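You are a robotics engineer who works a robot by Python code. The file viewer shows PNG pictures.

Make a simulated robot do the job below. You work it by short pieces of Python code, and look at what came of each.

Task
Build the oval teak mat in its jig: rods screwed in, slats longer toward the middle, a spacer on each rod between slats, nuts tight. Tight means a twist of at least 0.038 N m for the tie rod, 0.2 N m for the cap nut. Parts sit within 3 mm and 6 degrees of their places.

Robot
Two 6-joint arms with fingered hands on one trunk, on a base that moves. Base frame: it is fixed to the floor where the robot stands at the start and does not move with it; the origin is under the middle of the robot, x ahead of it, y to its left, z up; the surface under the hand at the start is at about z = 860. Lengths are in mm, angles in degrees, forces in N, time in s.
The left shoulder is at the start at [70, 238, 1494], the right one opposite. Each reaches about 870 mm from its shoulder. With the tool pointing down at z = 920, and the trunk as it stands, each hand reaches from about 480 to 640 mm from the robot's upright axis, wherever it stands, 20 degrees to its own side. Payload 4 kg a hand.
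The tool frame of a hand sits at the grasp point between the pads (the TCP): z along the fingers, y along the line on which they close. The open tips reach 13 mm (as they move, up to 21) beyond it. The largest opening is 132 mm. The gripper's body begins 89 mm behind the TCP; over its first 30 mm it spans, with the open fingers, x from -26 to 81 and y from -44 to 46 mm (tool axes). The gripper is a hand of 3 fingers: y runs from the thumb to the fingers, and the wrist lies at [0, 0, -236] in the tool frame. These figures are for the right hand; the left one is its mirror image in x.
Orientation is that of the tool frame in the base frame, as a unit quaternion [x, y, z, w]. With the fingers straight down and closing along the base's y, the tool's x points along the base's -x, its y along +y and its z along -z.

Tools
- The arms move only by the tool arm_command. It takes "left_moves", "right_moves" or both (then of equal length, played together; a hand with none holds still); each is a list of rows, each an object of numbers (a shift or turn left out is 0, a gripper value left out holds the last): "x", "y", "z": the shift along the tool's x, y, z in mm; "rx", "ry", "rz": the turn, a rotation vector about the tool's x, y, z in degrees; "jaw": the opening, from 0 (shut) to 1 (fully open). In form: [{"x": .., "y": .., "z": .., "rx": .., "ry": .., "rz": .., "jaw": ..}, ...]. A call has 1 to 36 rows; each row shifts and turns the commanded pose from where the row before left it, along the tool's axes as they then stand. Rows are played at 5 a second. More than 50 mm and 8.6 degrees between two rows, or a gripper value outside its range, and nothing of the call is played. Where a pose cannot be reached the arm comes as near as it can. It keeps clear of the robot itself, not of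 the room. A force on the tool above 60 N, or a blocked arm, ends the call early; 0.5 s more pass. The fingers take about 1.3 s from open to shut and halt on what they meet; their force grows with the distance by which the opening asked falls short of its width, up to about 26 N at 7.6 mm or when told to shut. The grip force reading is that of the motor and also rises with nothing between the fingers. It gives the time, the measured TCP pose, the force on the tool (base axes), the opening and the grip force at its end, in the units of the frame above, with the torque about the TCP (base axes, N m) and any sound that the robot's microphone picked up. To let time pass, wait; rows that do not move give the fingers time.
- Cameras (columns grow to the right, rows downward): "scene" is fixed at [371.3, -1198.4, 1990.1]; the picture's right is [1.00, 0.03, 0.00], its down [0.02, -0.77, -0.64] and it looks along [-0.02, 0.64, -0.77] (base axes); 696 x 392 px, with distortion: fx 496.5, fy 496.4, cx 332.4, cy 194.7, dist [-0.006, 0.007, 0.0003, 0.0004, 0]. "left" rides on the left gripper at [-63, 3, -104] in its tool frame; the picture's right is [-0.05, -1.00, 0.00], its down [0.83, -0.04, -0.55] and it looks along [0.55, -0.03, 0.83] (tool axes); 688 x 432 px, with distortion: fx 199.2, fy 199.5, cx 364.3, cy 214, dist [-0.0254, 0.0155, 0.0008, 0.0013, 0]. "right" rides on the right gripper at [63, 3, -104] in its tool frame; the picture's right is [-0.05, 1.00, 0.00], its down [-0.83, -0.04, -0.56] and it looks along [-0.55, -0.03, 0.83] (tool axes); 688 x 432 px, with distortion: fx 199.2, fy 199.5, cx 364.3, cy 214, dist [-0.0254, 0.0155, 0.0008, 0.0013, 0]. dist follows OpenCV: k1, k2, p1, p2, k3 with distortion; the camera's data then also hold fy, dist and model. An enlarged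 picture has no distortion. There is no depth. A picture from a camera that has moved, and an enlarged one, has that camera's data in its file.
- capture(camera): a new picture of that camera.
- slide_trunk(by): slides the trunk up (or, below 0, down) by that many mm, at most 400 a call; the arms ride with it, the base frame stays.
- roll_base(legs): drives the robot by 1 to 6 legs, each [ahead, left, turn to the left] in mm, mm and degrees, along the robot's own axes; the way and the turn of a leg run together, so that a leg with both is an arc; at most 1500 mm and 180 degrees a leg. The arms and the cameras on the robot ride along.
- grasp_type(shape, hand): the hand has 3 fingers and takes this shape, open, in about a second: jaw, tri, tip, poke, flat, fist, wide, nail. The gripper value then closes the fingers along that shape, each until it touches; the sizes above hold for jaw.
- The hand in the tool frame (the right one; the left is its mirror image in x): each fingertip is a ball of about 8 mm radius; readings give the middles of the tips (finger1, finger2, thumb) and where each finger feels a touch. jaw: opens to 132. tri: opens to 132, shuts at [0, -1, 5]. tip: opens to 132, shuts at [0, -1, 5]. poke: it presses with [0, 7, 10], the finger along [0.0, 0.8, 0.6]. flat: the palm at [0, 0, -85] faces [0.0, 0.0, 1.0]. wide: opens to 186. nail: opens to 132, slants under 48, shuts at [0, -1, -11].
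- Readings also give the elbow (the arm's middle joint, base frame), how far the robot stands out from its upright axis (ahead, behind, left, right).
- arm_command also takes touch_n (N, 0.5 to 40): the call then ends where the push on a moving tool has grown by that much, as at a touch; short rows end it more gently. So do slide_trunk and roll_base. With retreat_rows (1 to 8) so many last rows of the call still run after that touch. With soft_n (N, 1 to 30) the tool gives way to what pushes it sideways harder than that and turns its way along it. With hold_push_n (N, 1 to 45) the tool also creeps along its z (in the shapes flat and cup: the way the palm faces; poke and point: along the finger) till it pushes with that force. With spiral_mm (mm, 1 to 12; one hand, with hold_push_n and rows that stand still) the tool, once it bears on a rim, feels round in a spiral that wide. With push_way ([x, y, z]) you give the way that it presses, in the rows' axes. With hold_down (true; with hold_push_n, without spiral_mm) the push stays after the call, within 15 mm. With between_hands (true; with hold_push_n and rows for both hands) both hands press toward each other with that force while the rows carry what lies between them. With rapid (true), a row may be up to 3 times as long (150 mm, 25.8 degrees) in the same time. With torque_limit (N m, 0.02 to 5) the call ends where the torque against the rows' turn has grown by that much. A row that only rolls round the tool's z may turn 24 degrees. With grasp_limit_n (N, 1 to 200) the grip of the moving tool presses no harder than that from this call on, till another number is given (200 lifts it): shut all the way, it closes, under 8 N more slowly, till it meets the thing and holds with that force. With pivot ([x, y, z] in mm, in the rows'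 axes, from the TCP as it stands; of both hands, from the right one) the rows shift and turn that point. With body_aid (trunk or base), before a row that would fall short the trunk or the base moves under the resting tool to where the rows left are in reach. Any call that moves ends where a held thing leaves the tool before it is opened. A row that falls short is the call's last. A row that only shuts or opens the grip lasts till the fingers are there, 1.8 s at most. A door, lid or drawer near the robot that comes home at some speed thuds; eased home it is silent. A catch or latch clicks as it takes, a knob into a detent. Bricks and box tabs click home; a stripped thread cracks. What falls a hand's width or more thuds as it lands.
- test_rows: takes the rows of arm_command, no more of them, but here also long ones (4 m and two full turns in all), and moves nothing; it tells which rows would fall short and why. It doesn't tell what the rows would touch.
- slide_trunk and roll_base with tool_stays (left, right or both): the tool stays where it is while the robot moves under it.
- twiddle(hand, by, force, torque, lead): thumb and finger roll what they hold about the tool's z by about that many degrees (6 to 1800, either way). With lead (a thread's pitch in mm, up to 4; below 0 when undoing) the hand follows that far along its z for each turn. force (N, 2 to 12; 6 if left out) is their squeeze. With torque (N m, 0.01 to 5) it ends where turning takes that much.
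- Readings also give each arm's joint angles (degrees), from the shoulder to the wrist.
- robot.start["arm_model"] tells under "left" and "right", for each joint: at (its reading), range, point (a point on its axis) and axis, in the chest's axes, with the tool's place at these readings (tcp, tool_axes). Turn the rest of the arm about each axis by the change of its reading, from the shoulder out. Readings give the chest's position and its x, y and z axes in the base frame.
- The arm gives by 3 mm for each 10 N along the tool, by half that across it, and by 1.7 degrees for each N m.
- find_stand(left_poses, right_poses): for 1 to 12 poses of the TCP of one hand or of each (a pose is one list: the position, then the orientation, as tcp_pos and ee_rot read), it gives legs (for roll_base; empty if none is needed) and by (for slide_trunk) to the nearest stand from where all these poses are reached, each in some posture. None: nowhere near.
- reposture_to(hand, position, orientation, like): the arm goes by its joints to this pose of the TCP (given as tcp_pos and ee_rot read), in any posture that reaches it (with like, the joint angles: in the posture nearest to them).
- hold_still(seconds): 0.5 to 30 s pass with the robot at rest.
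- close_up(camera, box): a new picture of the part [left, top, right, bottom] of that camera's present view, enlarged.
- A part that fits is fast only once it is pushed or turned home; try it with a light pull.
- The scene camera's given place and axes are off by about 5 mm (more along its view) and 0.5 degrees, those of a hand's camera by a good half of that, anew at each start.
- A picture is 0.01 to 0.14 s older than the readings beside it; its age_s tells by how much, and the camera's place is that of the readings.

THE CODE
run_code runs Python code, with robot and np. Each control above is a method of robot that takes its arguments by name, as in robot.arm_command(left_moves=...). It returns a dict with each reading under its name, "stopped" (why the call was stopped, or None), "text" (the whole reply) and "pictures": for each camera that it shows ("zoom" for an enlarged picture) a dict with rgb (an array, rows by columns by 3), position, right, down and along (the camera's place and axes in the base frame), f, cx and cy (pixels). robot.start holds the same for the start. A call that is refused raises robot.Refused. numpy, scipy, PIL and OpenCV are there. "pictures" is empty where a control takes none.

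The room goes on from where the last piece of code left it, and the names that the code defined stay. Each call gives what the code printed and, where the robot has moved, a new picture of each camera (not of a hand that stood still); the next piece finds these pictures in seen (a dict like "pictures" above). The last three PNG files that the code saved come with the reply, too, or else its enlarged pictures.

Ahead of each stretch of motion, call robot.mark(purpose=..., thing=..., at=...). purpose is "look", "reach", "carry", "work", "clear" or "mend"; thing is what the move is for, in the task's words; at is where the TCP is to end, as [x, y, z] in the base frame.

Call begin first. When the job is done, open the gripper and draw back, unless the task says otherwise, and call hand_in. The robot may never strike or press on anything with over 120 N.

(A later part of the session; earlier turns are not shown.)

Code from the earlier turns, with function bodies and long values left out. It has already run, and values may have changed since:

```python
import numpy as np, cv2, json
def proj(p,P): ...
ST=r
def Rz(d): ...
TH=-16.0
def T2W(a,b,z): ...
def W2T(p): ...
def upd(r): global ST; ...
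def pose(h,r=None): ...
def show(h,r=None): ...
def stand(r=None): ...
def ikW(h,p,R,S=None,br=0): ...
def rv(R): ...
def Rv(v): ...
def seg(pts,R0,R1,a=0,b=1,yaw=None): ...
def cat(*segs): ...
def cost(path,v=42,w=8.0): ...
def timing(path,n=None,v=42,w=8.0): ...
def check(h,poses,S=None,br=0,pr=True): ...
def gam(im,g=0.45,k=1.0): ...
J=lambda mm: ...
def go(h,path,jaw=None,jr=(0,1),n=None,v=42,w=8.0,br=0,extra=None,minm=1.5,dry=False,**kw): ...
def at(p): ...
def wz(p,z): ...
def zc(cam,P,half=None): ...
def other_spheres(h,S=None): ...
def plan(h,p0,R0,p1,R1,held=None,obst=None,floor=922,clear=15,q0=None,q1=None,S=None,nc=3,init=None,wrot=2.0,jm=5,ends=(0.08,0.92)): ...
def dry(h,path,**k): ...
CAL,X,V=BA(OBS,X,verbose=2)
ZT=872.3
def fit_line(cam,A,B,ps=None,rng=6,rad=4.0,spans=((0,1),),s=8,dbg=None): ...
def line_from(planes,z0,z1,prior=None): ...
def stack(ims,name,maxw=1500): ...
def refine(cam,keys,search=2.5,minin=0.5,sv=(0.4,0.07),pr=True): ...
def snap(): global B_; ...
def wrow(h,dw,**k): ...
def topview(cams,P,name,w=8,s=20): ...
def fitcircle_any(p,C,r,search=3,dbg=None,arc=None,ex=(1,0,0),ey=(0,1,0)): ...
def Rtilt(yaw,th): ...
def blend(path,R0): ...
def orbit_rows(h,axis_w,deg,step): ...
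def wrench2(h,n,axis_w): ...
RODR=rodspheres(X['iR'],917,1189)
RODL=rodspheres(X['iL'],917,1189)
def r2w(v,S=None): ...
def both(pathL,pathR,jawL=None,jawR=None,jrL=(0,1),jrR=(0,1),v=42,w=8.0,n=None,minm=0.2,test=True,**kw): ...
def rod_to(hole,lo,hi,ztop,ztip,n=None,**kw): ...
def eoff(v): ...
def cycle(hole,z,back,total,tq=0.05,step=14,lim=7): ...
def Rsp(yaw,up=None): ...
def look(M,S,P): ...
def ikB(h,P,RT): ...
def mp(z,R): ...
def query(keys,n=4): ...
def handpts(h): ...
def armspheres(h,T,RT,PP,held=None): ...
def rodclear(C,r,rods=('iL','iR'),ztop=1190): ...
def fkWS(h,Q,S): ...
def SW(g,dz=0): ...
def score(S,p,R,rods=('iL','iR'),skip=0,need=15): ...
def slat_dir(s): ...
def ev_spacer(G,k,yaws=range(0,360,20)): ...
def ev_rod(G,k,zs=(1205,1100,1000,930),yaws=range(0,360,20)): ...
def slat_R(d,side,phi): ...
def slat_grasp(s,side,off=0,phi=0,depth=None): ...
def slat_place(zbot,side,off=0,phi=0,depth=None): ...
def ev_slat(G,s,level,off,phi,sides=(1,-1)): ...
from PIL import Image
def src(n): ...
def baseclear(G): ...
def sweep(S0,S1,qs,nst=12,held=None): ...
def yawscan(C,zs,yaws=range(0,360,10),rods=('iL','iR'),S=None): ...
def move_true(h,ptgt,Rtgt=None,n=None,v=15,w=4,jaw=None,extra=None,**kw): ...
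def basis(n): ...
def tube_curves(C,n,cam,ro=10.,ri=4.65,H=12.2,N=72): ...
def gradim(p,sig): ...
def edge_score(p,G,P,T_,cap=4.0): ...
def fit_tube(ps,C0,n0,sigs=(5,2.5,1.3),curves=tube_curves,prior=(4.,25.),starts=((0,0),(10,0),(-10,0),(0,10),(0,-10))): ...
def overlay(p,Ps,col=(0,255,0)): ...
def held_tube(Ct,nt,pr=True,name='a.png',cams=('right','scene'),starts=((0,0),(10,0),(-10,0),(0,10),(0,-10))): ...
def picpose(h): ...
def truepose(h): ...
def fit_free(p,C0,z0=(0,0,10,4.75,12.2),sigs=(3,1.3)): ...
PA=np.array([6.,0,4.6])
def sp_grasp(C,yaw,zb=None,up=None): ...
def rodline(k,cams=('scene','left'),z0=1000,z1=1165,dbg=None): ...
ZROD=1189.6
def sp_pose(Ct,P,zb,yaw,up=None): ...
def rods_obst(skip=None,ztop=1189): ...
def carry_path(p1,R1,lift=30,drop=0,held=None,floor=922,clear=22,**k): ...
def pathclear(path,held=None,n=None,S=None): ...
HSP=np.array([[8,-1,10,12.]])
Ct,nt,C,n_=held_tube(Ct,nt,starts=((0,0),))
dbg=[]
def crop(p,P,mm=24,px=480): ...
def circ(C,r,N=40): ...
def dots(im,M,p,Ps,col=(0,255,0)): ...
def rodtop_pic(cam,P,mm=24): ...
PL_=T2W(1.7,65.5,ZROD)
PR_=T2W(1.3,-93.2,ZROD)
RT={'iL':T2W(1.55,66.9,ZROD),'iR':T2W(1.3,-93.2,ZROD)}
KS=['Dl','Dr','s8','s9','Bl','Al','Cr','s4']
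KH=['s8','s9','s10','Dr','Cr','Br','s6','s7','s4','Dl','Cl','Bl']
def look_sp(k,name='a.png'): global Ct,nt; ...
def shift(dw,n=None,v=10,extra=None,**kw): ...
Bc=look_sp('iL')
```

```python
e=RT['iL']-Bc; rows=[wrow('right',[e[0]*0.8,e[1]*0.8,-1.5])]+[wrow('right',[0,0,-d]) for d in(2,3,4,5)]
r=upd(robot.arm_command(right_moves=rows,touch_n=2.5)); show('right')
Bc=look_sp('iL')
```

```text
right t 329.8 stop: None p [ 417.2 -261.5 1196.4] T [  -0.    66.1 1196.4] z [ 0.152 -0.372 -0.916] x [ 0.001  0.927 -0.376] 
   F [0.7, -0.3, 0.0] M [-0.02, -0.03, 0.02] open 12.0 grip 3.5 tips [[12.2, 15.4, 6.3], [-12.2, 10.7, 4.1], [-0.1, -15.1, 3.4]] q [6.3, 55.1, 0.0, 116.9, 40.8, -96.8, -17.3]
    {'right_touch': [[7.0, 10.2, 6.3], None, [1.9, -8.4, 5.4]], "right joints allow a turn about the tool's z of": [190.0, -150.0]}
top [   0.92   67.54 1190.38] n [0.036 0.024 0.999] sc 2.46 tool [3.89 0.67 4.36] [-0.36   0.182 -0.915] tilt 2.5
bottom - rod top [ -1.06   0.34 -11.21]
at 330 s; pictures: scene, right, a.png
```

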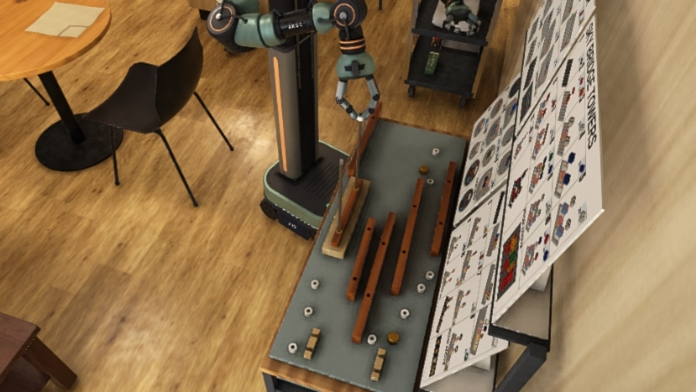

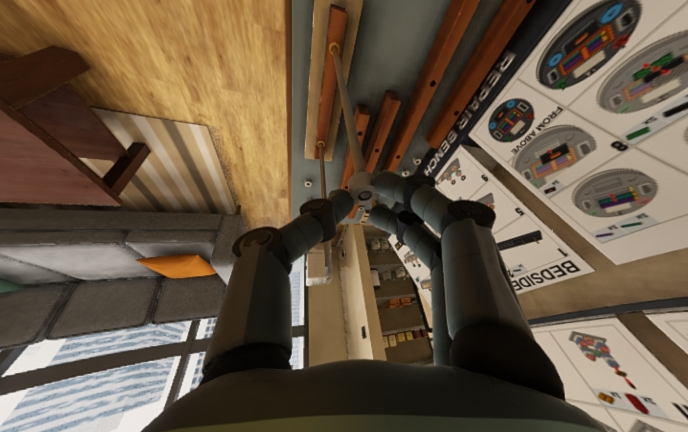

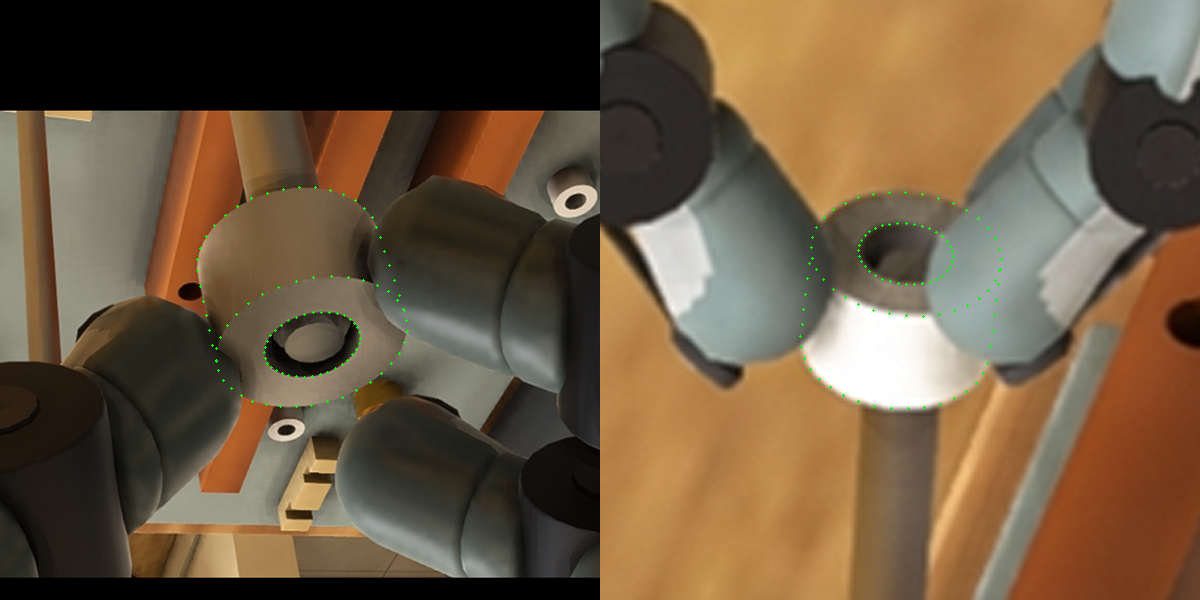

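```python
pt,Rt=truepose('right'); d=wz(RT['iL'],916.7+2.0)-Bc; d[:2]*=0.7; print(d)
check('right',[(pt+d*t,Rt) for t in np.linspace(0,1,20)])
shift(d,n=20,touch_n=3.5)
snap(); refine('scene',KS,pr=False); refine('right',['s8','s9','Dr','Cr','Br','Dl','Cl','Bl'])
Ct,nt,C,n_=held_tube(Ct,nt,starts=((0,0),))
Image.fromarray(np.hstack([cv2.resize(zc(c,C+[0,0,100],h)['rgb'],(688,432)) for c,h in(('scene',70),('left',70))])).save('b.png')
```

```text
[   0.64867447   -0.43698374 -259.69099269]
right 20 rows; min margin 14.1 at 0 [  7.  54. 116.  40. -97. -18.] max joint step 2.7 end [ -0.  26.  84.  13. -65. -35.]
right t 340.7 stop: None p [ 418.5 -262.   937.1] T [  1.4  65.9 937.1] z [ 0.153 -0.371 -0.916] x [-0.002  0.927 -0.376] 
   F [-1.0, -0.7, 0.1] M [0.0, 0.0, -0.01] open 12.2 grip 2.9 tips [[12.1, 13.8, 4.8], [-12.2, 10.7, 4.1], [-0.1, -15.0, 3.8]] q [-0.6, 26.3, 0.0, 85.3, 13.1, -65.3, -34.5]
    {'right_touch': [[6.8, 8.4, 5.8], None, [0.5, -8.7, 5.0]], "right joints allow a turn about the tool's z of": [200.0, -130.0]}
right [('s8', [-0.4, 1.0]), ('s9', [-0.3, 0.9]), ('Dr', [-0.6, 1.1]), ('Dl', [-0.7, 1.0]), ('Cl', [-0.7, 1.0]), ('Bl', [-0.9, 0.9])] -> [ 0.35  0.46  0.55 -0.01 -0.01  0.03] res 0.9
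top [  2.4   66.98 930.77] n [0.017 0.008 1.   ] sc 2.20 tool [3.07 0.01 4.46] [-0.37   0.158 -0.916] tilt 1.1
at 341 s; pictures: scene, right, a.png, b.png
```

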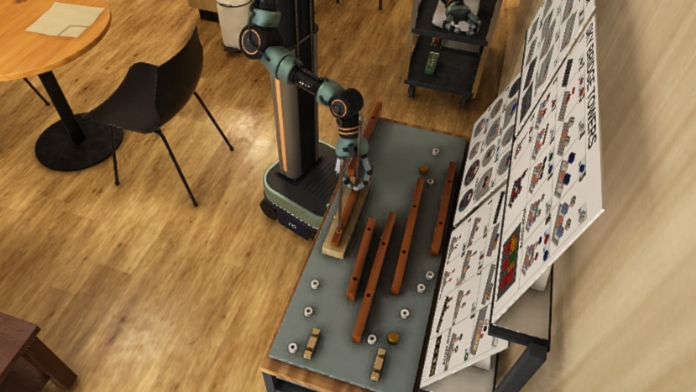

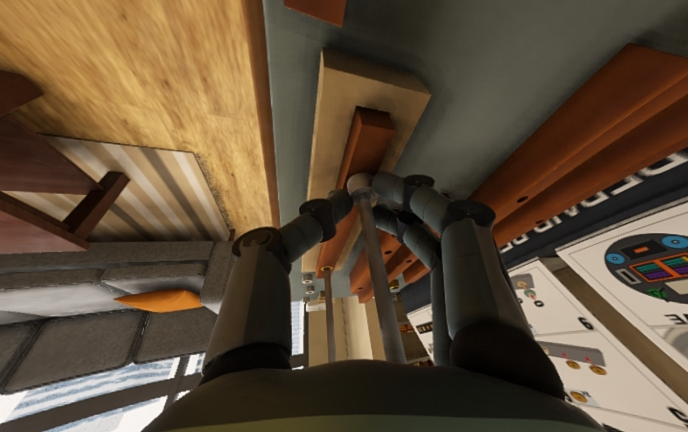

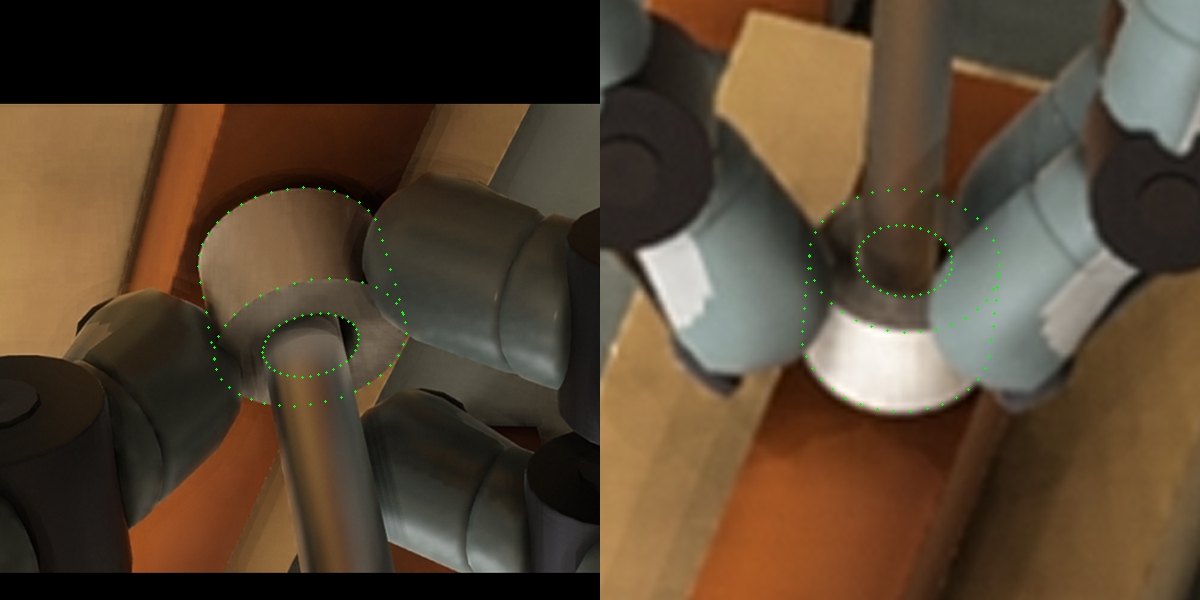

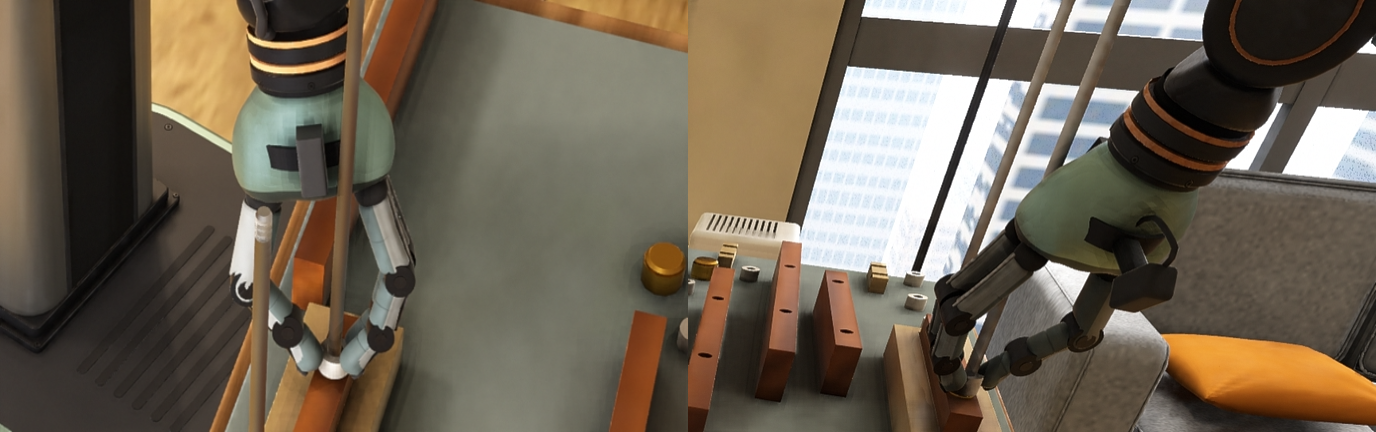

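```python
def leave_path(p1,R1,back=45,dz0=0,floor=922,clear=20,**k):
    p0,R0=pose('right'); p0=p0+[0,0,dz0]; pa=p0-R0[:,2]*back+np.r_[R0[:2,0],0]*back*0.35
    mid=plan('right',pa,R0,p1,R1,obst=np.vstack([RODR,RODL,other_spheres('left')]),floor=floor,clear=clear,**k)
    return cat(seg([p0,pa],R0,R0),mid)
yawscan(X['s2'],[ZT+25,ZT],yaws=range(130,210,10))
pg,Rg=sp_grasp(X['s2'],170)
path=leave_path(pg+[0,0,22],Rg); ps=pathclear(path); dry('right',path)
```

```text
130 m 0.3 rod 235 back 63 [ 18.  -9.  59.  -8. -53. -72.]
140 m 2.3 rod 220 back 68 [ 19.  -7.  58.  -0. -54. -85.]
150 m 4.1 rod 205 back 73 [ 20.  -5.  57.   6. -55. -98.]
160 m 5.8 rod 193 back 78 [  22.   -3.   54.   12.  -57. -110.]
170 m 8.0 rod 183 back 84 [  24.   -2.   51.   17.  -59. -122.]
180 m 10.1 rod 176 back 79 [  28.   -1.   45.   22.  -61. -134.]
190 m 9.9 rod 172 back 72 [  32.   -0.   38.   25.  -62. -146.]
200 m 4.0 rod 170 back 63 [  39.    0.   26.   27.  -62. -158.]
plan len 349 rot 82 floor 22.4 back 75 obst 27.1 zmax 984
right 14 rows; min margin 8.1 at 13 [  22.   -2.   57.   17.  -64. -120.] max joint step 10.8 end [  22.   -2.   57.   17.  -64. -120.]
rod clear [ -8.  13.  37.  45.  57.  74.  96. 116. 122. 131. 145. 166. 178. 183.]
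tcp [[-3, 75, 950], [5, 120, 979], [46, 165, 976], [88, 208, 978], [126, 250, 984], [164, 291, 974], [194, 322, 924]]
every row is in reach
at 341 s; pictures: scene
```

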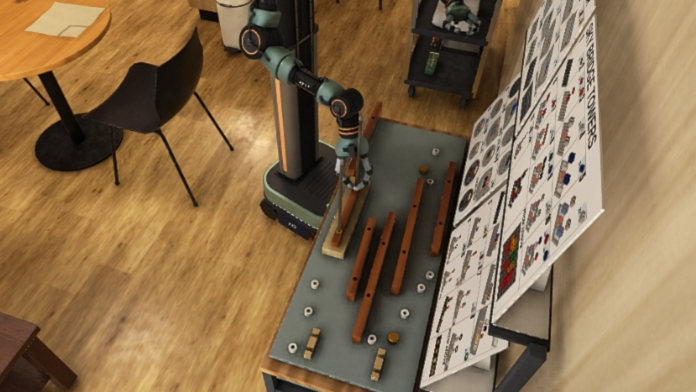

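```python
robot.mark(purpose='clear',thing='spacer',at=at(pose('right')[0]-[0,0,1.5]))
r=upd(robot.arm_command(right_moves=[wrow('right',[0,0,-1.5]),{'jaw':J(22)}])); show('right')
path=leave_path(pg+[0,0,22],Rg)
robot.mark(purpose='reach',thing='spacer',at=at(pg))
go('right',path,extra=[{}])
def look_pick(k,keys):
    snap(); refine('right',keys,search=3); pt,Rt=truepose('right')
    p=zc('right',X[k]); z,sc=fit_free(p,X[k],(0,0,9.49,4.74,12)); C=X[k]+[z[0],z[1],0]; print(k,W2T(C).round(2),z.round(2),round(sc,2))
    Image.fromarray(overlay(p,tube_curves(C,np.array([0,0,1.]),p['position'])[0][::2])).save('a.png')
    return C
C=look_pick('s2',['s2','s3','Al']); pt,Rt=truepose('right'); print(W2T(pt),W2T(pg))
```

```text
right t 341.9 stop: None p [ 418.6 -261.6  934.2] T [  1.4  66.3 934.2] z [ 0.153 -0.371 -0.916] x [-0.002  0.927 -0.376] 
   F [0.4, -0.1, 0.1] M [0.03, 0.03, 0.04] open 21.3 grip 0.1 tips [[11.7, 19.4, 4.6], [-11.8, 16.3, 4.7], [0.5, -20.6, 3.0]] q [-0.7, 26.4, 0.0, 85.2, 13.1, -65.0, -34.4]
    {"right joints allow a turn about the tool's z of": [200.0, -130.0]}
plan len 348 rot 82 floor 22.3 back 75 obst 26.6 zmax 983
right 14 rows; min margin 8.1 at 13 [  22.   -2.   57.   17.  -64. -120.] max joint step 10.7 end [  22.   -2.   57.   17.  -64. -120.]
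right t 345.4 stop: None p [678.5 -63.2 913.2] T [196.5 328.7 913.2] z [ 0.397  0.088 -0.914] x [-0.91   0.166 -0.38 ] 
   F [0.2, 0.3, 0.3] M [-0.04, 0.03, 0.01] open 21.9 grip 0.0 tips [[11.7, 19.4, 4.6], [-11.5, 19.2, 5.9], [0.5, -20.6, 3.0]] q [21.8, -2.2, 0.0, 59.3, 16.5, -64.9, -119.9]
    {"right joints allow a turn about the tool's z of": [290.0, -50.0]}
   err [0.3 1.8 1.9] [ 0.35  0.07 -0.21]
right [('s2', [-0.7, -0.3]), ('s3', [-1.0, -1.4]), ('Al', [0.1, -2.2])] -> [ 0.01  0.21  1.82  0.04  0.1  -0.06] res 1.0
s2 [192.29 327.22 884.47] [-0.01  0.04  9.49  4.74 11.92] 3.16
[196.04963708 328.59785342 913.14712297] [196.18412742 326.89327239 889.28635918]
at 345 s; pictures: scene, right, a.png
```

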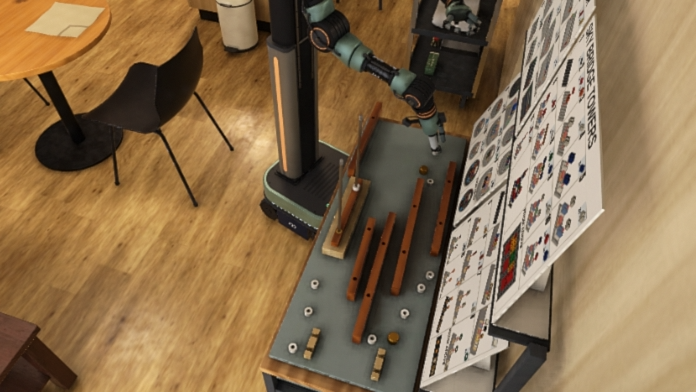

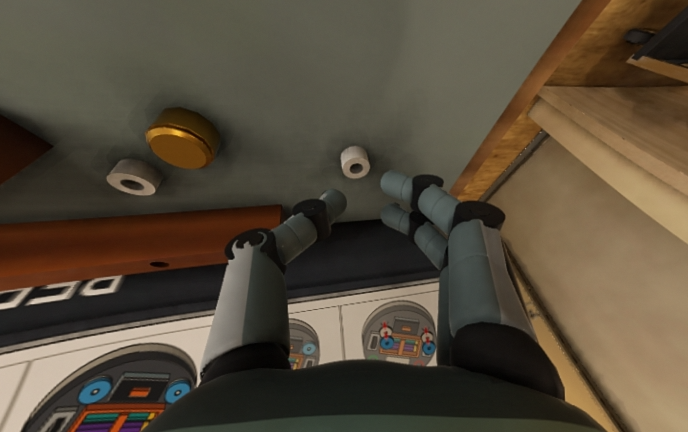

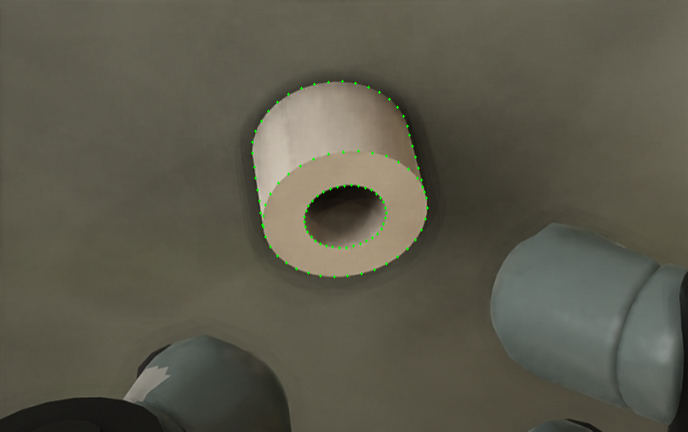

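```python
def pick_down(C,yaw,up=None):
    pg,Rg=sp_grasp(C,yaw,up=up); move_true('right',pg,Rg,n=4,extra=[{},{}])
    snap(); pt,Rt=truepose('right')
    Ct,nt,C2,n_=held_tube(Rt.T@(C-pt),Rt.T@[0,0,1.],cams=('right',),starts=((0,0),)); A=Ct-1.5*nt
    print('grip point in tool',A.round(2),'off',(A-PA).round(2),'high by %.2f'%((PA-A)@nt),'F',ST['right_mean force']); return Ct,nt,A
def pick_close(Ct,nt,op=8,f=4):
    r=upd(robot.arm_command(right_moves=[{'jaw':J(op)},{},{}],grasp_limit_n=f)); show('right')
    snap(); Ct,nt,C2,n_=held_tube(Ct,nt,cams=('right',),starts=((0,0),))
    for t in ST['right_fingertips']:
        d=np.array(t)-Ct; print('  tip height over top %.1f  from axis %.1f'%(d@nt,np.linalg.norm(d-nt*(d@nt))))
    return Ct,nt
Ct,nt,A=pick_down(C,170)
d=A-PA; hz=d-nt*(d@nt)
if np.linalg.norm(hz)<2.0 and -(d@nt)<1.6: Ct,nt=pick_close(Ct,nt)
```

```text
right 4 rows; min margin 8.0 at 0 [  23.   -2.   57.   17.  -64. -120.] max joint step 2.6 end [  24.   -2.   51.   17.  -59. -122.]
right t 346.9 stop: None p [678.7 -67.4 890.6] T [197.9 324.7 890.6] z [ 0.404  0.081 -0.911] x [-0.908  0.157 -0.388] 
   F [-0.1, -0.3, 1.6] M [-0.01, 0.01, -0.02] open 21.7 grip 0.0 tips [[11.7, 19.4, 4.6], [-11.5, 19.2, 5.9], [0.7, -19.4, 4.5]] q [23.5, -1.8, 0.0, 52.3, 17.9, -59.4, -122.5]
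    {'left_mean force': [-0.17, -0.04, -0.03], 'right_mean force': [-0.1, 0.14, 1.01], 'right_touch': [None, None, [5.7, -21.6, 13.6]], "right joints allow a turn about the tool's z of": [290.0, -50.0]}
top [193.   326.45 883.96] n [ 0.001 -0.     1.   ] sc 3.04 tool [6.22 1.87 4.18] [-0.387  0.135 -0.912] tilt 0.1
grip point in tool [6.8  1.67 5.54] off [0.8  1.67 0.94] high by 0.94 F [-0.1, 0.14, 1.01]
right t 348.1 stop: None p [678.2 -64.9 889.5] T [196.7 327.  889.5] z [ 0.404  0.083 -0.911] x [-0.908  0.158 -0.388] 
   F [0.5, 0.4, 0.0] M [0.02, 0.01, 0.02] open 14.5 grip 2.7 tips [[11.9, 14.3, 5.0], [-12.5, 12.5, 4.2], [0.8, -15.1, 4.2]] q [23.5, -1.9, 0.0, 52.4, 17.8, -59.4, -122.5]
    {'left_mean force': [0.05, 0.1, 0.11], 'right_mean force': [-0.09, -0.42, 0.99], 'right_touch': [[10.3, 9.1, 5.8], None, [2.6, -9.0, 4.4]], "right joints allow a turn about the tool's z of": [290.0, -50.0]}
top [193.75 325.02 884.17] n [-0.017  0.03   0.999] sc 2.62 tool [ 5.54 -0.23  3.42] [-0.372  0.169 -0.913] tilt 2.0
  tip height over top -1.4  from axis 15.9
  tip height over top 8.2  from axis 20.5
  tip height over top -1.5  from axis 15.6
at 348 s; pictures: scene, right, a.png
```

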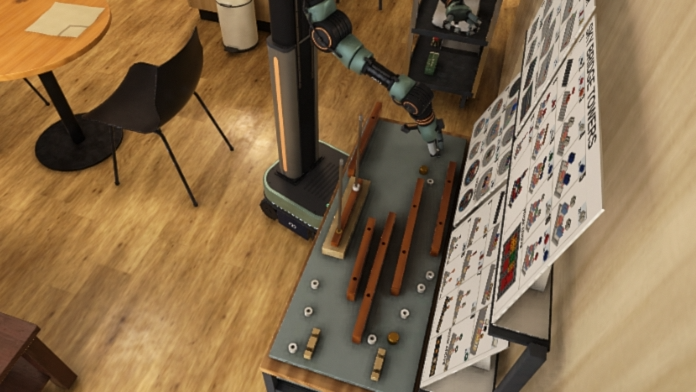

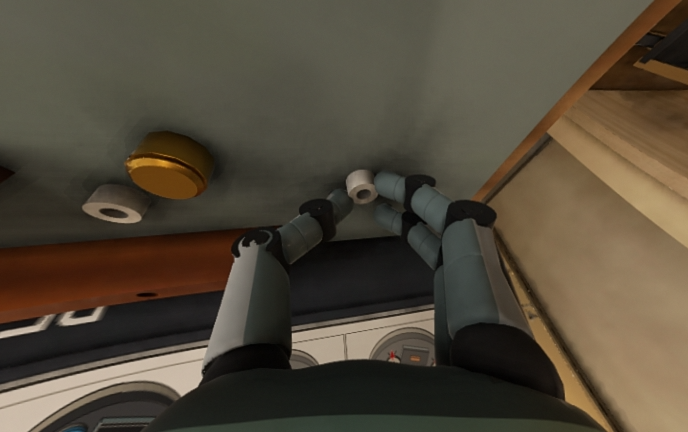

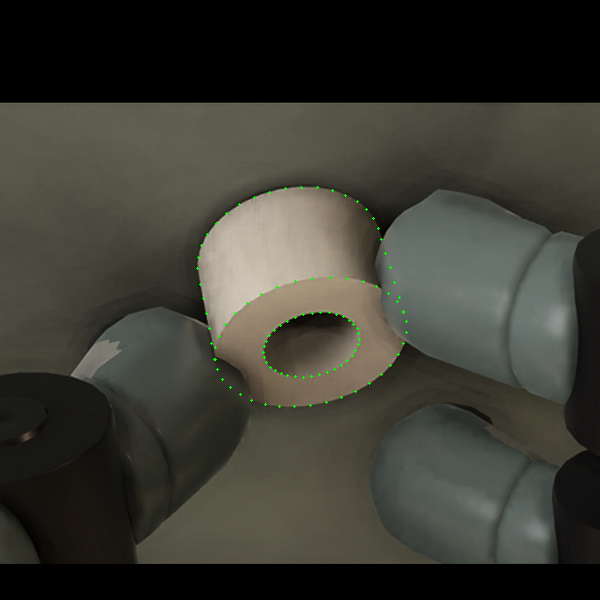

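```python
def up_for(Ct):
    u=np.array([-35,15.5,-89.])-Ct; return u/np.linalg.norm(u)
up=up_for(Ct); print(up,np.degrees(np.arccos(up@nt)))
p1,R1=sp_pose(Ct,RT['iR'],ZROD+10,92,up)
path=carry_path(p1,R1,held=HSP,clear=25); ps=pathclear(path,HSP); dry('right',path)
check('right',[(p1-[0,0,t],R1) for t in np.linspace(0,283,20)]);
```

```text
[-0.39694415  0.15396725 -0.90483668] 1.7333598164469217
plan len 634 rot 138 floor 33.1 back 73 obst 25.2 zmax 1229
right 23 rows; min margin 8.2 at 0 [  23.   -2.   56.   17.  -62. -121.] max joint step 8.9 end [ 19.  60.  86.  48. -84. -43.]
rod clear [182. 178. 168. 158. 147. 135. 121. 105.  88.  67.  49.  46.  47.  27.  37.  66.  60.  49.  36.  29.  13.   1.  -1.]
tcp [[197, 327, 905], [196, 313, 943], [194, 287, 975], [197, 241, 1008], [205, 173, 1045], [206, 107, 1088], [186, 50, 1139], [139, 17, 1193], [80, -10, 1225], [40, -41, 1228], [13, -77, 1221], [2, -97, 1217]]
every row is in reach
right 20 rows; min margin 10.8 at 0 [ 19.  60.  86.  48. -84. -43.] max joint step 4.7 end [ 21.  35.  46.  31. -49. -61.]
at 348 s; pictures: scene
```

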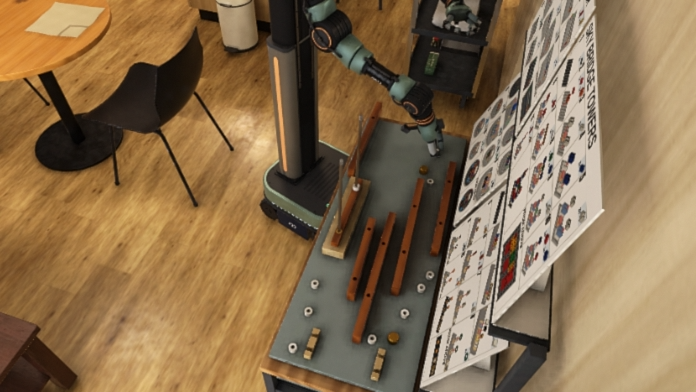

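```python
p0,R0=pose('right'); qa=ikW('right',p0+[0,0,30],R0)[0]; qb=ikW('right',p1,R1)[0]
qm=ikW('right',T2W(90,190,1200),Rsp(120,up))[0]; print(qa,qm,qb)
init=np.array([(qa+qm)/2,qm,(qm+qb)/2])
for ini in (None,init):
    path=carry_path(p1,R1,held=HSP,clear=42,init=ini,ends=(0.08,0.8)); ps=pathclear(path,HSP)
```

```text
[  21.71372639   -2.1995082    60.15080754   16.57778703  -65.35434133 -120.21651818] [  17.41013875   20.51089307  117.94255806   20.34383826 -108.71326298  -56.72266559] [ 18.57644076  60.40491239  86.13572695  48.10980055 -84.18140623 -42.68983316]
plan len 595 rot 189 floor 32.4 back 71 obst 41.9 zmax 1228
right 28 rows; min margin 8.2 at 0 [  23.   -2.   56.   17.  -62. -121.] max joint step 9.8 end [ 19.  60.  86.  48. -84. -43.]
rod clear [182. 179. 172. 162. 143. 116.  98.  84.  71.  63.  51.  45.  44.  49.  56.  64.  72.  78.  71.  66.  65.  66.  65.  61.  52.  23.   3.  -1.]
tcp [[197, 327, 906], [196, 313, 940], [189, 280, 979], [173, 228, 1020], [164, 190, 1047], [154, 137, 1087], [140, 78, 1135], [125, 47, 1165], [110, 27, 1185], [95, 13, 1201], [79, 1, 1214], [61, -11, 1224], [36, -35, 1228], [6, -88, 1219]]
plan len 601 rot 79 floor 35.8 back 75 obst 42.0 zmax 1239
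right 18 rows; min margin 8.2 at 0 [  23.   -2.   56.   17.  -62. -121.] max joint step 7.6 end [ 19.  60.  86.  48. -84. -43.]
rod clear [182. 176. 160. 145. 134. 126. 120.  95.  75.  57.  44.  48.  58.  66.  60.  30.   7.  -1.]
tcp [[197, 327, 905], [189, 301, 968], [168, 256, 1028], [147, 202, 1080], [128, 145, 1130], [103, 92, 1181], [69, 37, 1225], [33, -29, 1239], [7, -86, 1222]]
at 348 s; pictures: none, as the robot has not moved
```

```python
robot.mark(purpose='carry',thing='spacer',at=at(sp_pose(Ct,X['iR'],916.7,92,up)[0]))
go('right',path,extra=[{}])
Bc=look_sp('iR')
```

```text
right 18 rows; min margin 8.2 at 0 [  23.   -2.   56.   17.  -62. -121.] max joint step 7.6 end [ 19.  60.  86.  48. -84. -43.]
right t 353.0 stop: None p [ 377.  -421.3 1217.3] T [   5.4  -98.6 1217.3] z [ 0.177 -0.387 -0.905] x [-0.04   0.916 -0.399] 
   F [-0.2, -0.5, -0.5] M [-0.01, -0.01, 0.01] open 12.0 grip 3.4 tips [[11.9, 14.3, 5.0], [-12.0, 11.8, 4.2], [0.8, -15.1, 4.2]] q [19.3, 60.0, 0.0, 86.3, 47.3, -84.9, -43.2]
    {'right_touch': [[10.0, 8.2, 4.8], None, [1.8, -8.0, 3.6]], "right joints allow a turn about the tool's z of": [210.0, -130.0]}
   err [ 3.3 -1.8  0.4] [-0.28  0.37  0.3 ]
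top [   4.6   -95.33 1211.63] n [0.011 0.025 1.   ] sc 2.51 tool [ 5.47 -0.47  4.13] [-0.379  0.164 -0.911] tilt 1.6
bottom - rod top [ 3.17 -2.43 10.03]
at 353 s; pictures: scene, right, a.png
```

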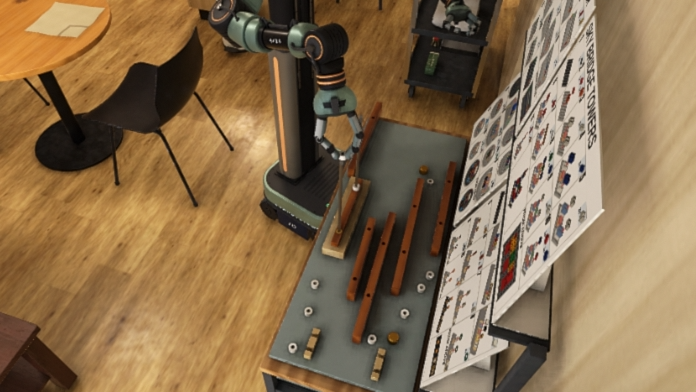

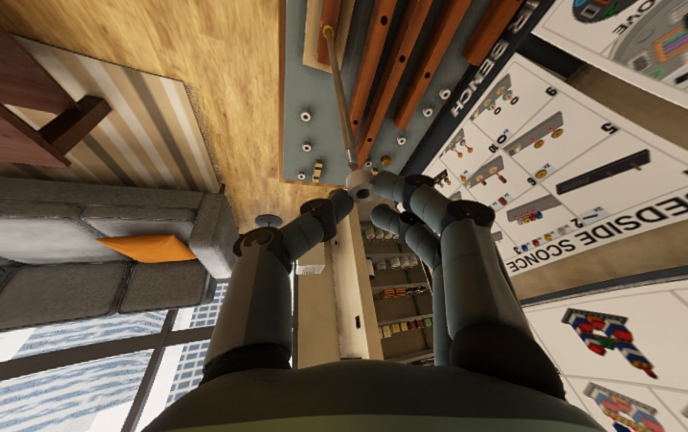

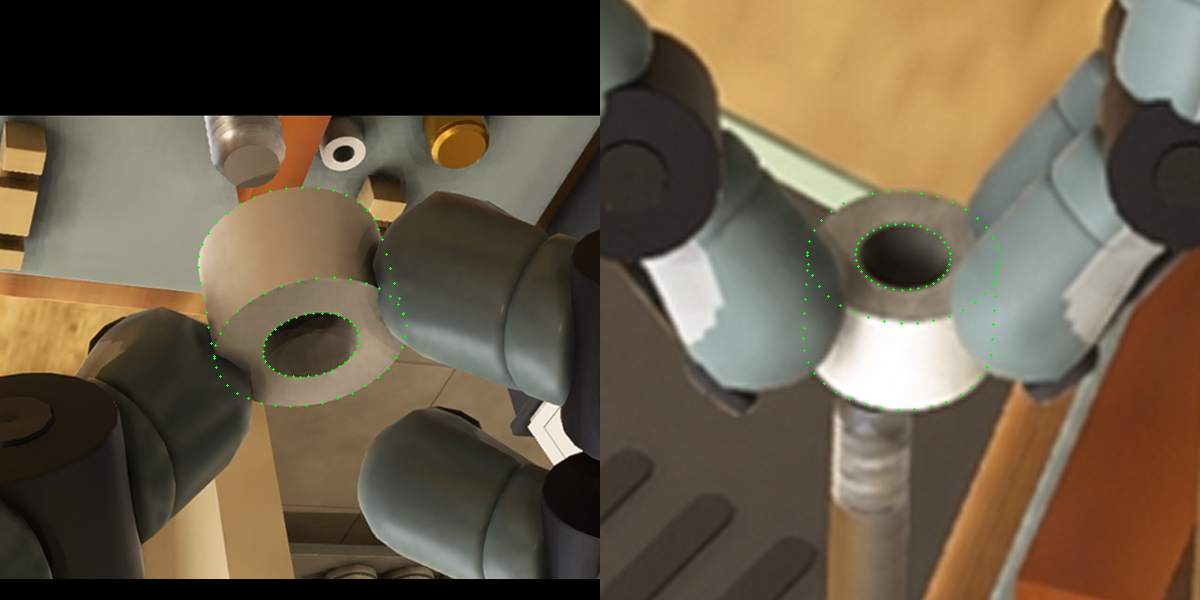

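```python
def thread_on(k,Bc):
    shift(RT[k]+[0,0,3]-Bc,extra=[{}]); Bc=look_sp(k); e=RT[k]-Bc
    if np.linalg.norm(e[:2])>2.2 or e[2]>-1.2: print('not centred'); return Bc,False
    rows=[wrow('right',[e[0]*0.8,e[1]*0.8,min(0,e[2]+2.0)])]+[wrow('right',[0,0,-d]) for d in(2,3,4,5)]
    r=upd(robot.arm_command(right_moves=rows,touch_n=2.5)); show('right')
    Bc=look_sp(k); return Bc,(r['stopped'] is None and Bc[2]<ZROD-8)
Bc,ok=thread_on('iR',Bc); print(ok)
```

```text
right t 354.0 stop: None p [ 373.8 -418.2 1212.4] T [   1.5  -96.5 1212.4] z [ 0.174 -0.387 -0.905] x [-0.04   0.916 -0.399] 
   F [0.1, -0.4, 0.1] M [-0.01, -0.01, 0.0] open 11.9 grip 2.7 tips [[11.9, 14.3, 5.0], [-12.0, 11.8, 4.2], [0.8, -15.1, 4.2]] q [17.3, 60.9, 0.0, 87.1, 48.2, -83.5, -42.2]
    {'right_touch': [[10.0, 7.9, 5.7], None, [2.2, -8.2, 3.6]], "right joints allow a turn about the tool's z of": [210.0, -130.0]}
top [   1.59  -92.99 1205.33] n [0.013 0.03  0.999] sc 2.50 tool [ 5.5  -0.35  4.04] [-0.376  0.167 -0.912] tilt 1.9
bottom - rod top [ 0.13 -0.14  3.74]
right t 355.5 stop: None p [ 372.7 -418.  1196.5] T [   0.4  -96.6 1196.5] z [ 0.177 -0.387 -0.905] x [-0.04   0.916 -0.399] 
   F [-0.5, 0.1, -0.8] M [0.0, -0.01, -0.03] open 11.9 grip 3.0 tips [[11.9, 14.3, 5.0], [-12.0, 11.8, 4.2], [0.8, -15.1, 4.2]] q [15.8, 60.2, 0.0, 86.4, 47.6, -81.7, -42.3]
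    {'right_touch': [[10.0, 8.1, 5.0], None, [2.0, -7.8, 4.2]], "right joints allow a turn about the tool's z of": [210.0, -130.0]}
top [   0.18  -93.03 1189.23] n [0.013 0.029 0.999] sc 2.60 tool [ 5.52 -0.31  4.01] [-0.376  0.167 -0.911] tilt 1.8
bottom - rod top [ -1.28  -0.18 -12.37]
True
at 356 s; pictures: scene, right, a.png
```

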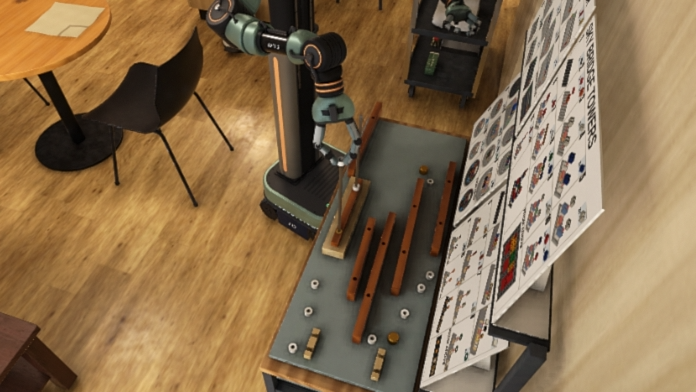

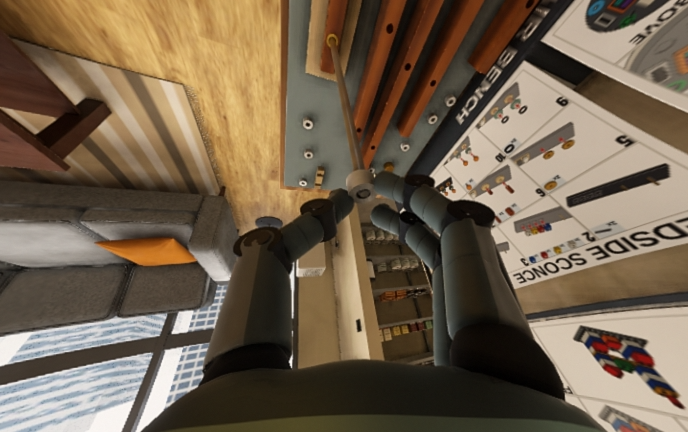

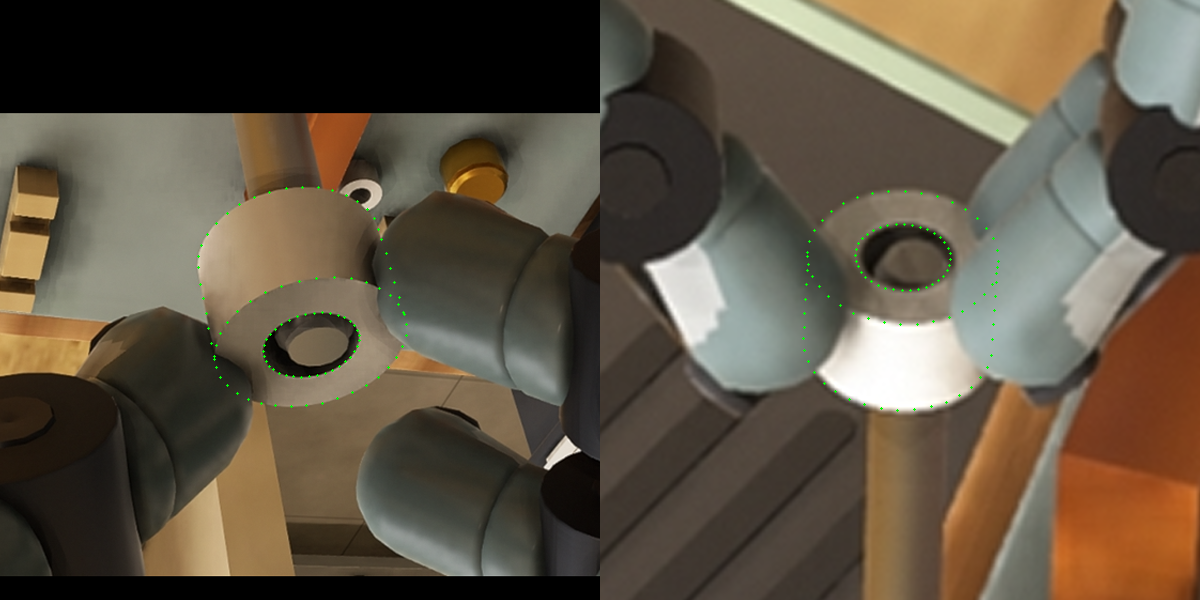

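```python
def slide_down(k,Bc,zseat,step=13):
    pt,Rt=truepose('right'); d=wz(RT[k],zseat+1.5)-Bc; d[:2]*=0.7
    q,m=check('right',[(pt+d*t,Rt) for t in np.linspace(0,1,20)]); assert m.min()>1
    n=int(np.ceil(abs(d[2])/step))+3; kk=np.arange(n); w=np.minimum(1,np.minimum((kk+1)/2.5,(n-kk)/4.)); w/=w.sum(); dt=Rt.T@d
    rows=[dict(zip('xyz',(dt*a).round(3).tolist())) for a in w]+[{}]
    r=upd(robot.arm_command(right_moves=rows)); show('right')
slide_down('iR',Bc,916.7)
snap(); refine('scene',KS,pr=False); refine('right',['s8','s9','s10','Dr','Cr','Br','Dl','Cl','Bl'])
Ct,nt,C,n_=held_tube(Ct,nt,starts=((0,0),))
```

```text
right 20 rows; min margin 11.5 at 0 [ 17.  59.  85.  47. -82. -43.] max joint step 4.2 end [ 21.  35.  46.  30. -49. -61.]
right t 360.4 stop: None p [ 374.5 -416.2  936.9] T [  1.6 -94.4 936.9] z [ 0.177 -0.387 -0.905] x [-0.043  0.916 -0.4  ] 
   F [-0.6, -1.0, 0.7] M [0.0, 0.0, 0.02] open 11.9 grip 2.9 tips [[11.9, 14.3, 5.0], [-12.0, 11.8, 4.2], [0.8, -15.1, 4.2]] q [19.0, 35.5, 0.0, 49.2, 30.1, -50.2, -59.5]
    {'right_touch': [[8.8, 8.3, 4.5], None, [2.0, -8.3, 4.9]], "right joints allow a turn about the tool's z of": [230.0, -110.0]}
right [('s9', [-1.3, 2.2]), ('s10', [-1.3, 2.8]), ('Dr', [-2.1, 2.1]), ('Cr', [-2.2, 2.2]), ('Br', [-3.0, 1.5]), ('Dl', [-2.1, 1.0]), ('Cl', [-2.6, 1.3])] -> [ 1.02  0.9   0.48 -0.01 -0.    0.04] res 0.9
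top [  1.85 -91.83 932.06] n [-0.004  0.052  0.999] sc 2.14 tool [ 5.31 -0.33  3.7 ] [-0.351  0.16  -0.922] tilt 3.0
at 360 s; pictures: scene, right, a.png
```

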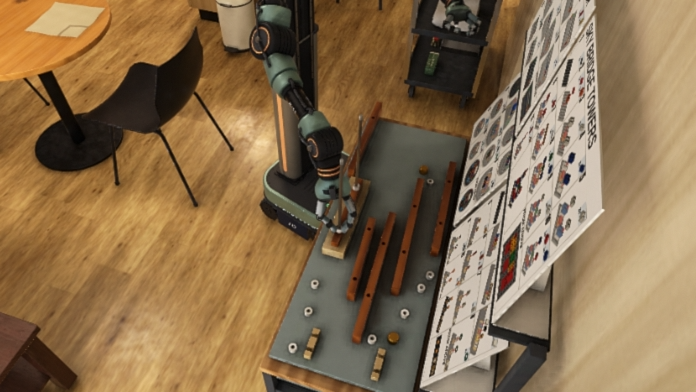

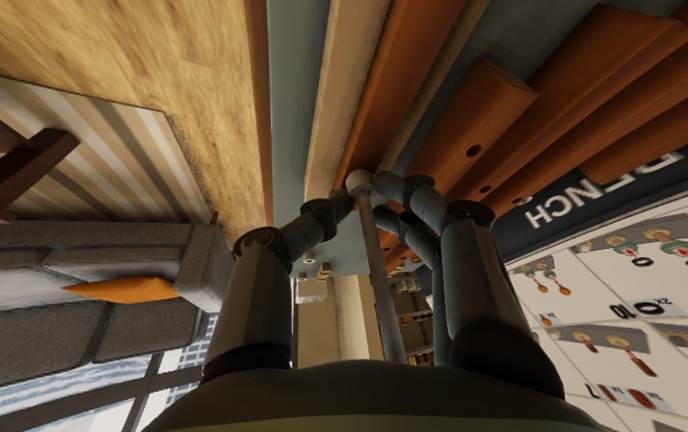

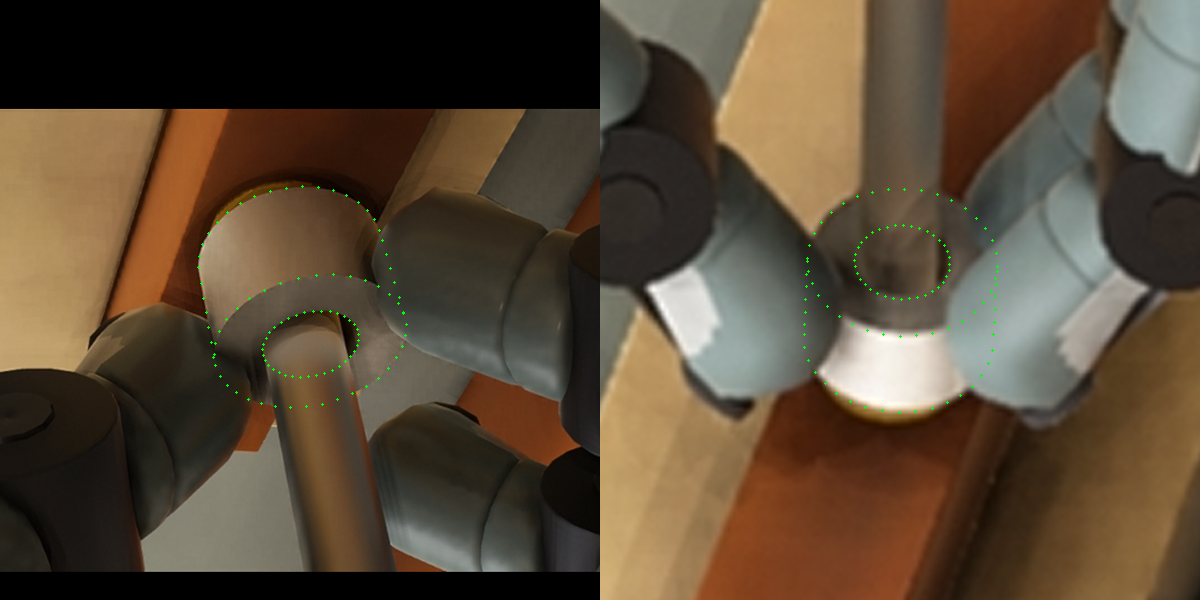

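```python
S=stand(); print(S)
pA,RA=slat_grasp('A',1,12,18)
for dz in(-160,-180,-200,-220,-240,-260):
    S_=S+[0,0,0,dz]; sc,q,cl=score(S_[None],pA,RA); print(dz,sc.round(1),q.round(),cl.round(), ikW('right',pA+[0,0,40],RA,S_)[1])
for z in np.linspace(1200,929,6):
    sc,q,cl=score(S[None],*slat_place(z,1,12,18),need=0); print(z,sc.round(1),q.round(),cl.round())
DZ=-220
p1=pA+[0,0,40-DZ]
path=leave_path(p1,RA,back=35,dz0=-3,clear=30); ps=pathclear(path)
```

```text
[269.2 390.6 -34.1  -0.5]
-160 [3.8] [[ 57.  13.  26.  17. -69. -34.]] [70.] 9.743707419743618
-180 [7.3] [[ 55.  14.  33.  17. -74. -32.]] [69.] 11.58069505961818
-200 [9.7] [[ 55.  14.  37.  17. -78. -31.]] [67.] 13.032271697265752
-220 [11.6] [[ 55.  14.  41.  17. -81. -30.]] [66.] 14.187689035247569
-240 [13.] [[ 55.  15.  44.  17. -84. -29.]] [66.] 15.097477522608084
-260 [14.2] [[ 56.  15.  46.  17. -87. -29.]] [65.] 15.792592593901006
1200.0 [8.8] [[ 19.  64.  87.  70. -91. -20.]] [63.]
1145.8 [10.5] [[ 14.  61.  85.  67. -85. -22.]] [46.]
1091.6 [13.] [[ 12.  56.  81.  63. -81. -26.]] [32.]
1037.4 [13.8] [[ 11.  50.  76.  58. -77. -30.]] [18.]
983.2 [13.8] [[ 13.  45.  68.  54. -72. -36.]] [18.]
929.0 [13.8] [[ 16.  39.  57.  51. -66. -43.]] [18.]
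plan len 380 rot 126 floor 58.9 back 36 obst 28.9 zmax 1164
right 20 rows; min margin 10.4 at 10 [  49.   29.   39.   41.  -88. -103.] max joint step 10.8 end [ 56.  15.  46.  17. -87. -29.]
rod clear [ -8.  11.  27.  34.  32.  31.  31.  31.  32.  32.  43.  59.  79.  99. 104. 109. 115. 124. 135. 145.]
tcp [[-4, -86, 946], [3, -45, 979], [25, -15, 1001], [49, -2, 1026], [93, 8, 1060], [150, 32, 1098], [180, 45, 1116], [202, 56, 1130], [223, 70, 1144], [246, 85, 1158]]
at 360 s; pictures: none, as the robot has not moved
```

```python
import io,contextlib
def plan2(p0,R0,p1,R1,mids=(),S=None,held=None,clear=30,floor=922,obst=None,**k):
    S=stand() if S is None else S; qa=ikW('right',p0,R0,S)[0]; qb=ikW('right',p1,R1,S)[0]; inits=[None]; out=[]
    obst=np.vstack([RODR,RODL,other_spheres('left',S)]) if obst is None else obst
    for m in mids:
        Rm=R0@Rv(rv(R0.T@R1)*0.5); pm=m if not isinstance(m,tuple) else m[0]; Rm=Rm if not isinstance(m,tuple) else m[1]
        qm,mm=ikW('right',pm,Rm,S)
        if mm>-30: inits.append(np.array([(qa+qm)/2,qm,(qm+qb)/2]))
    for ini in inits:
        s=io.StringIO()
        with contextlib.redirect_stdout(s): pa=plan('right',p0,R0,p1,R1,held=held,obst=obst,floor=floor,clear=clear,init=ini,S=S,**k)
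        t=s.getvalue().split(); ob=float(t[t.index('obst')+1]); q,m=check('right',timing(pa),S,pr=False)
        c=cost(pa,42,8.0)[-1]+max(0,clear-4-ob)*0.5+max(0,2-m.min())*5; print('  ',s.getvalue().strip(),'m %.1f cost %.1f'%(m.min(),c)); out.append((c,pa))
    return min(out,key=lambda a:a[0])[1]
def leave_path(p1,R1,back=45,dz0=0,mids=(),side=0.35,**k):
    p0,R0=pose('right'); p0=p0+[0,0,dz0]; pa=p0-R0[:,2]*back+np.r_[R0[:2,0],0]*back*side
    return cat(seg([p0,pa],R0,R0),plan2(pa,R0,p1,R1,mids,**k))
def carry_path(p1,R1,lift=30,mids=(),**k):
    p0,R0=pose('right'); pa=p0+[0,0,lift]
    return cat(seg([p0,pa],R0,R0),plan2(pa,R0,p1,R1,mids,**k))
DZ=-200; p1=pA+[0,0,45-DZ]
MID=[T2W(90,-50,1060),T2W(40,-60,1150),T2W(130,-30,1100)]
for cl in(22,30):
    path=leave_path(p1,RA,back=30,dz0=-3,clear=cl,mids=MID); ps=pathclear(path)
```

```text
plan len 387 rot 119 floor 46.8 back 33 obst 15.8 zmax 1149 m 1.6 cost 18.6
   plan len 378 rot 83 floor 49.5 back 33 obst 21.8 zmax 1149 m 9.9 cost 11.3
   plan len 378 rot 85 floor 51.3 back 33 obst 21.7 zmax 1149 m 5.4 cost 11.7
   plan len 378 rot 83 floor 48.9 back 33 obst 21.8 zmax 1149 m 9.0 cost 11.2
right 15 rows; min margin 9.0 at 8 [ 49.  30.  36.  41. -83. -80.] max joint step 10.5 end [ 55.  15.  45.  17. -85. -29.]
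rod clear [ -8.  10.  27.  29.  28.  24.  24.  29.  51.  82.  96. 107. 121. 133. 141.]
tcp [[-3, -86, 946], [4, -45, 976], [29, -18, 1003], [83, -12, 1047], [145, 14, 1083], [190, 42, 1109], [228, 71, 1132], [253, 90, 1149]]
   plan len 377 rot 127 floor 51.7 back 33 obst 29.0 zmax 1149 m 9.1 cost 16.5
   plan len 378 rot 129 floor 47.3 back 33 obst 28.5 zmax 1149 m 10.2 cost 16.8
   plan len 390 rot 143 floor 45.4 back 33 obst 29.4 zmax 1149 m 13.3 cost 18.3
   plan len 377 rot 126 floor 51.7 back 33 obst 28.9 zmax 1149 m 9.0 cost 16.5
right 20 rows; min margin 8.9 at 9 [  48.   30.   36.   40.  -88. -112.] max joint step 9.9 end [ 55.  15.  45.  17. -85. -29.]
rod clear [ -8.  10.  26.  32.  32.  31.  31.  32.  32.  33.  44.  59.  77.  94.  97. 100. 106. 115. 128. 141.]
tcp [[-4, -86, 946], [5, -45, 973], [24, -15, 993], [48, -2, 1017], [92, 10, 1054], [147, 32, 1090], [175, 44, 1105], [197, 57, 1116], [218, 72, 1128], [244, 86, 1143]]
at 360 s; pictures: none, as the robot has not moved
```

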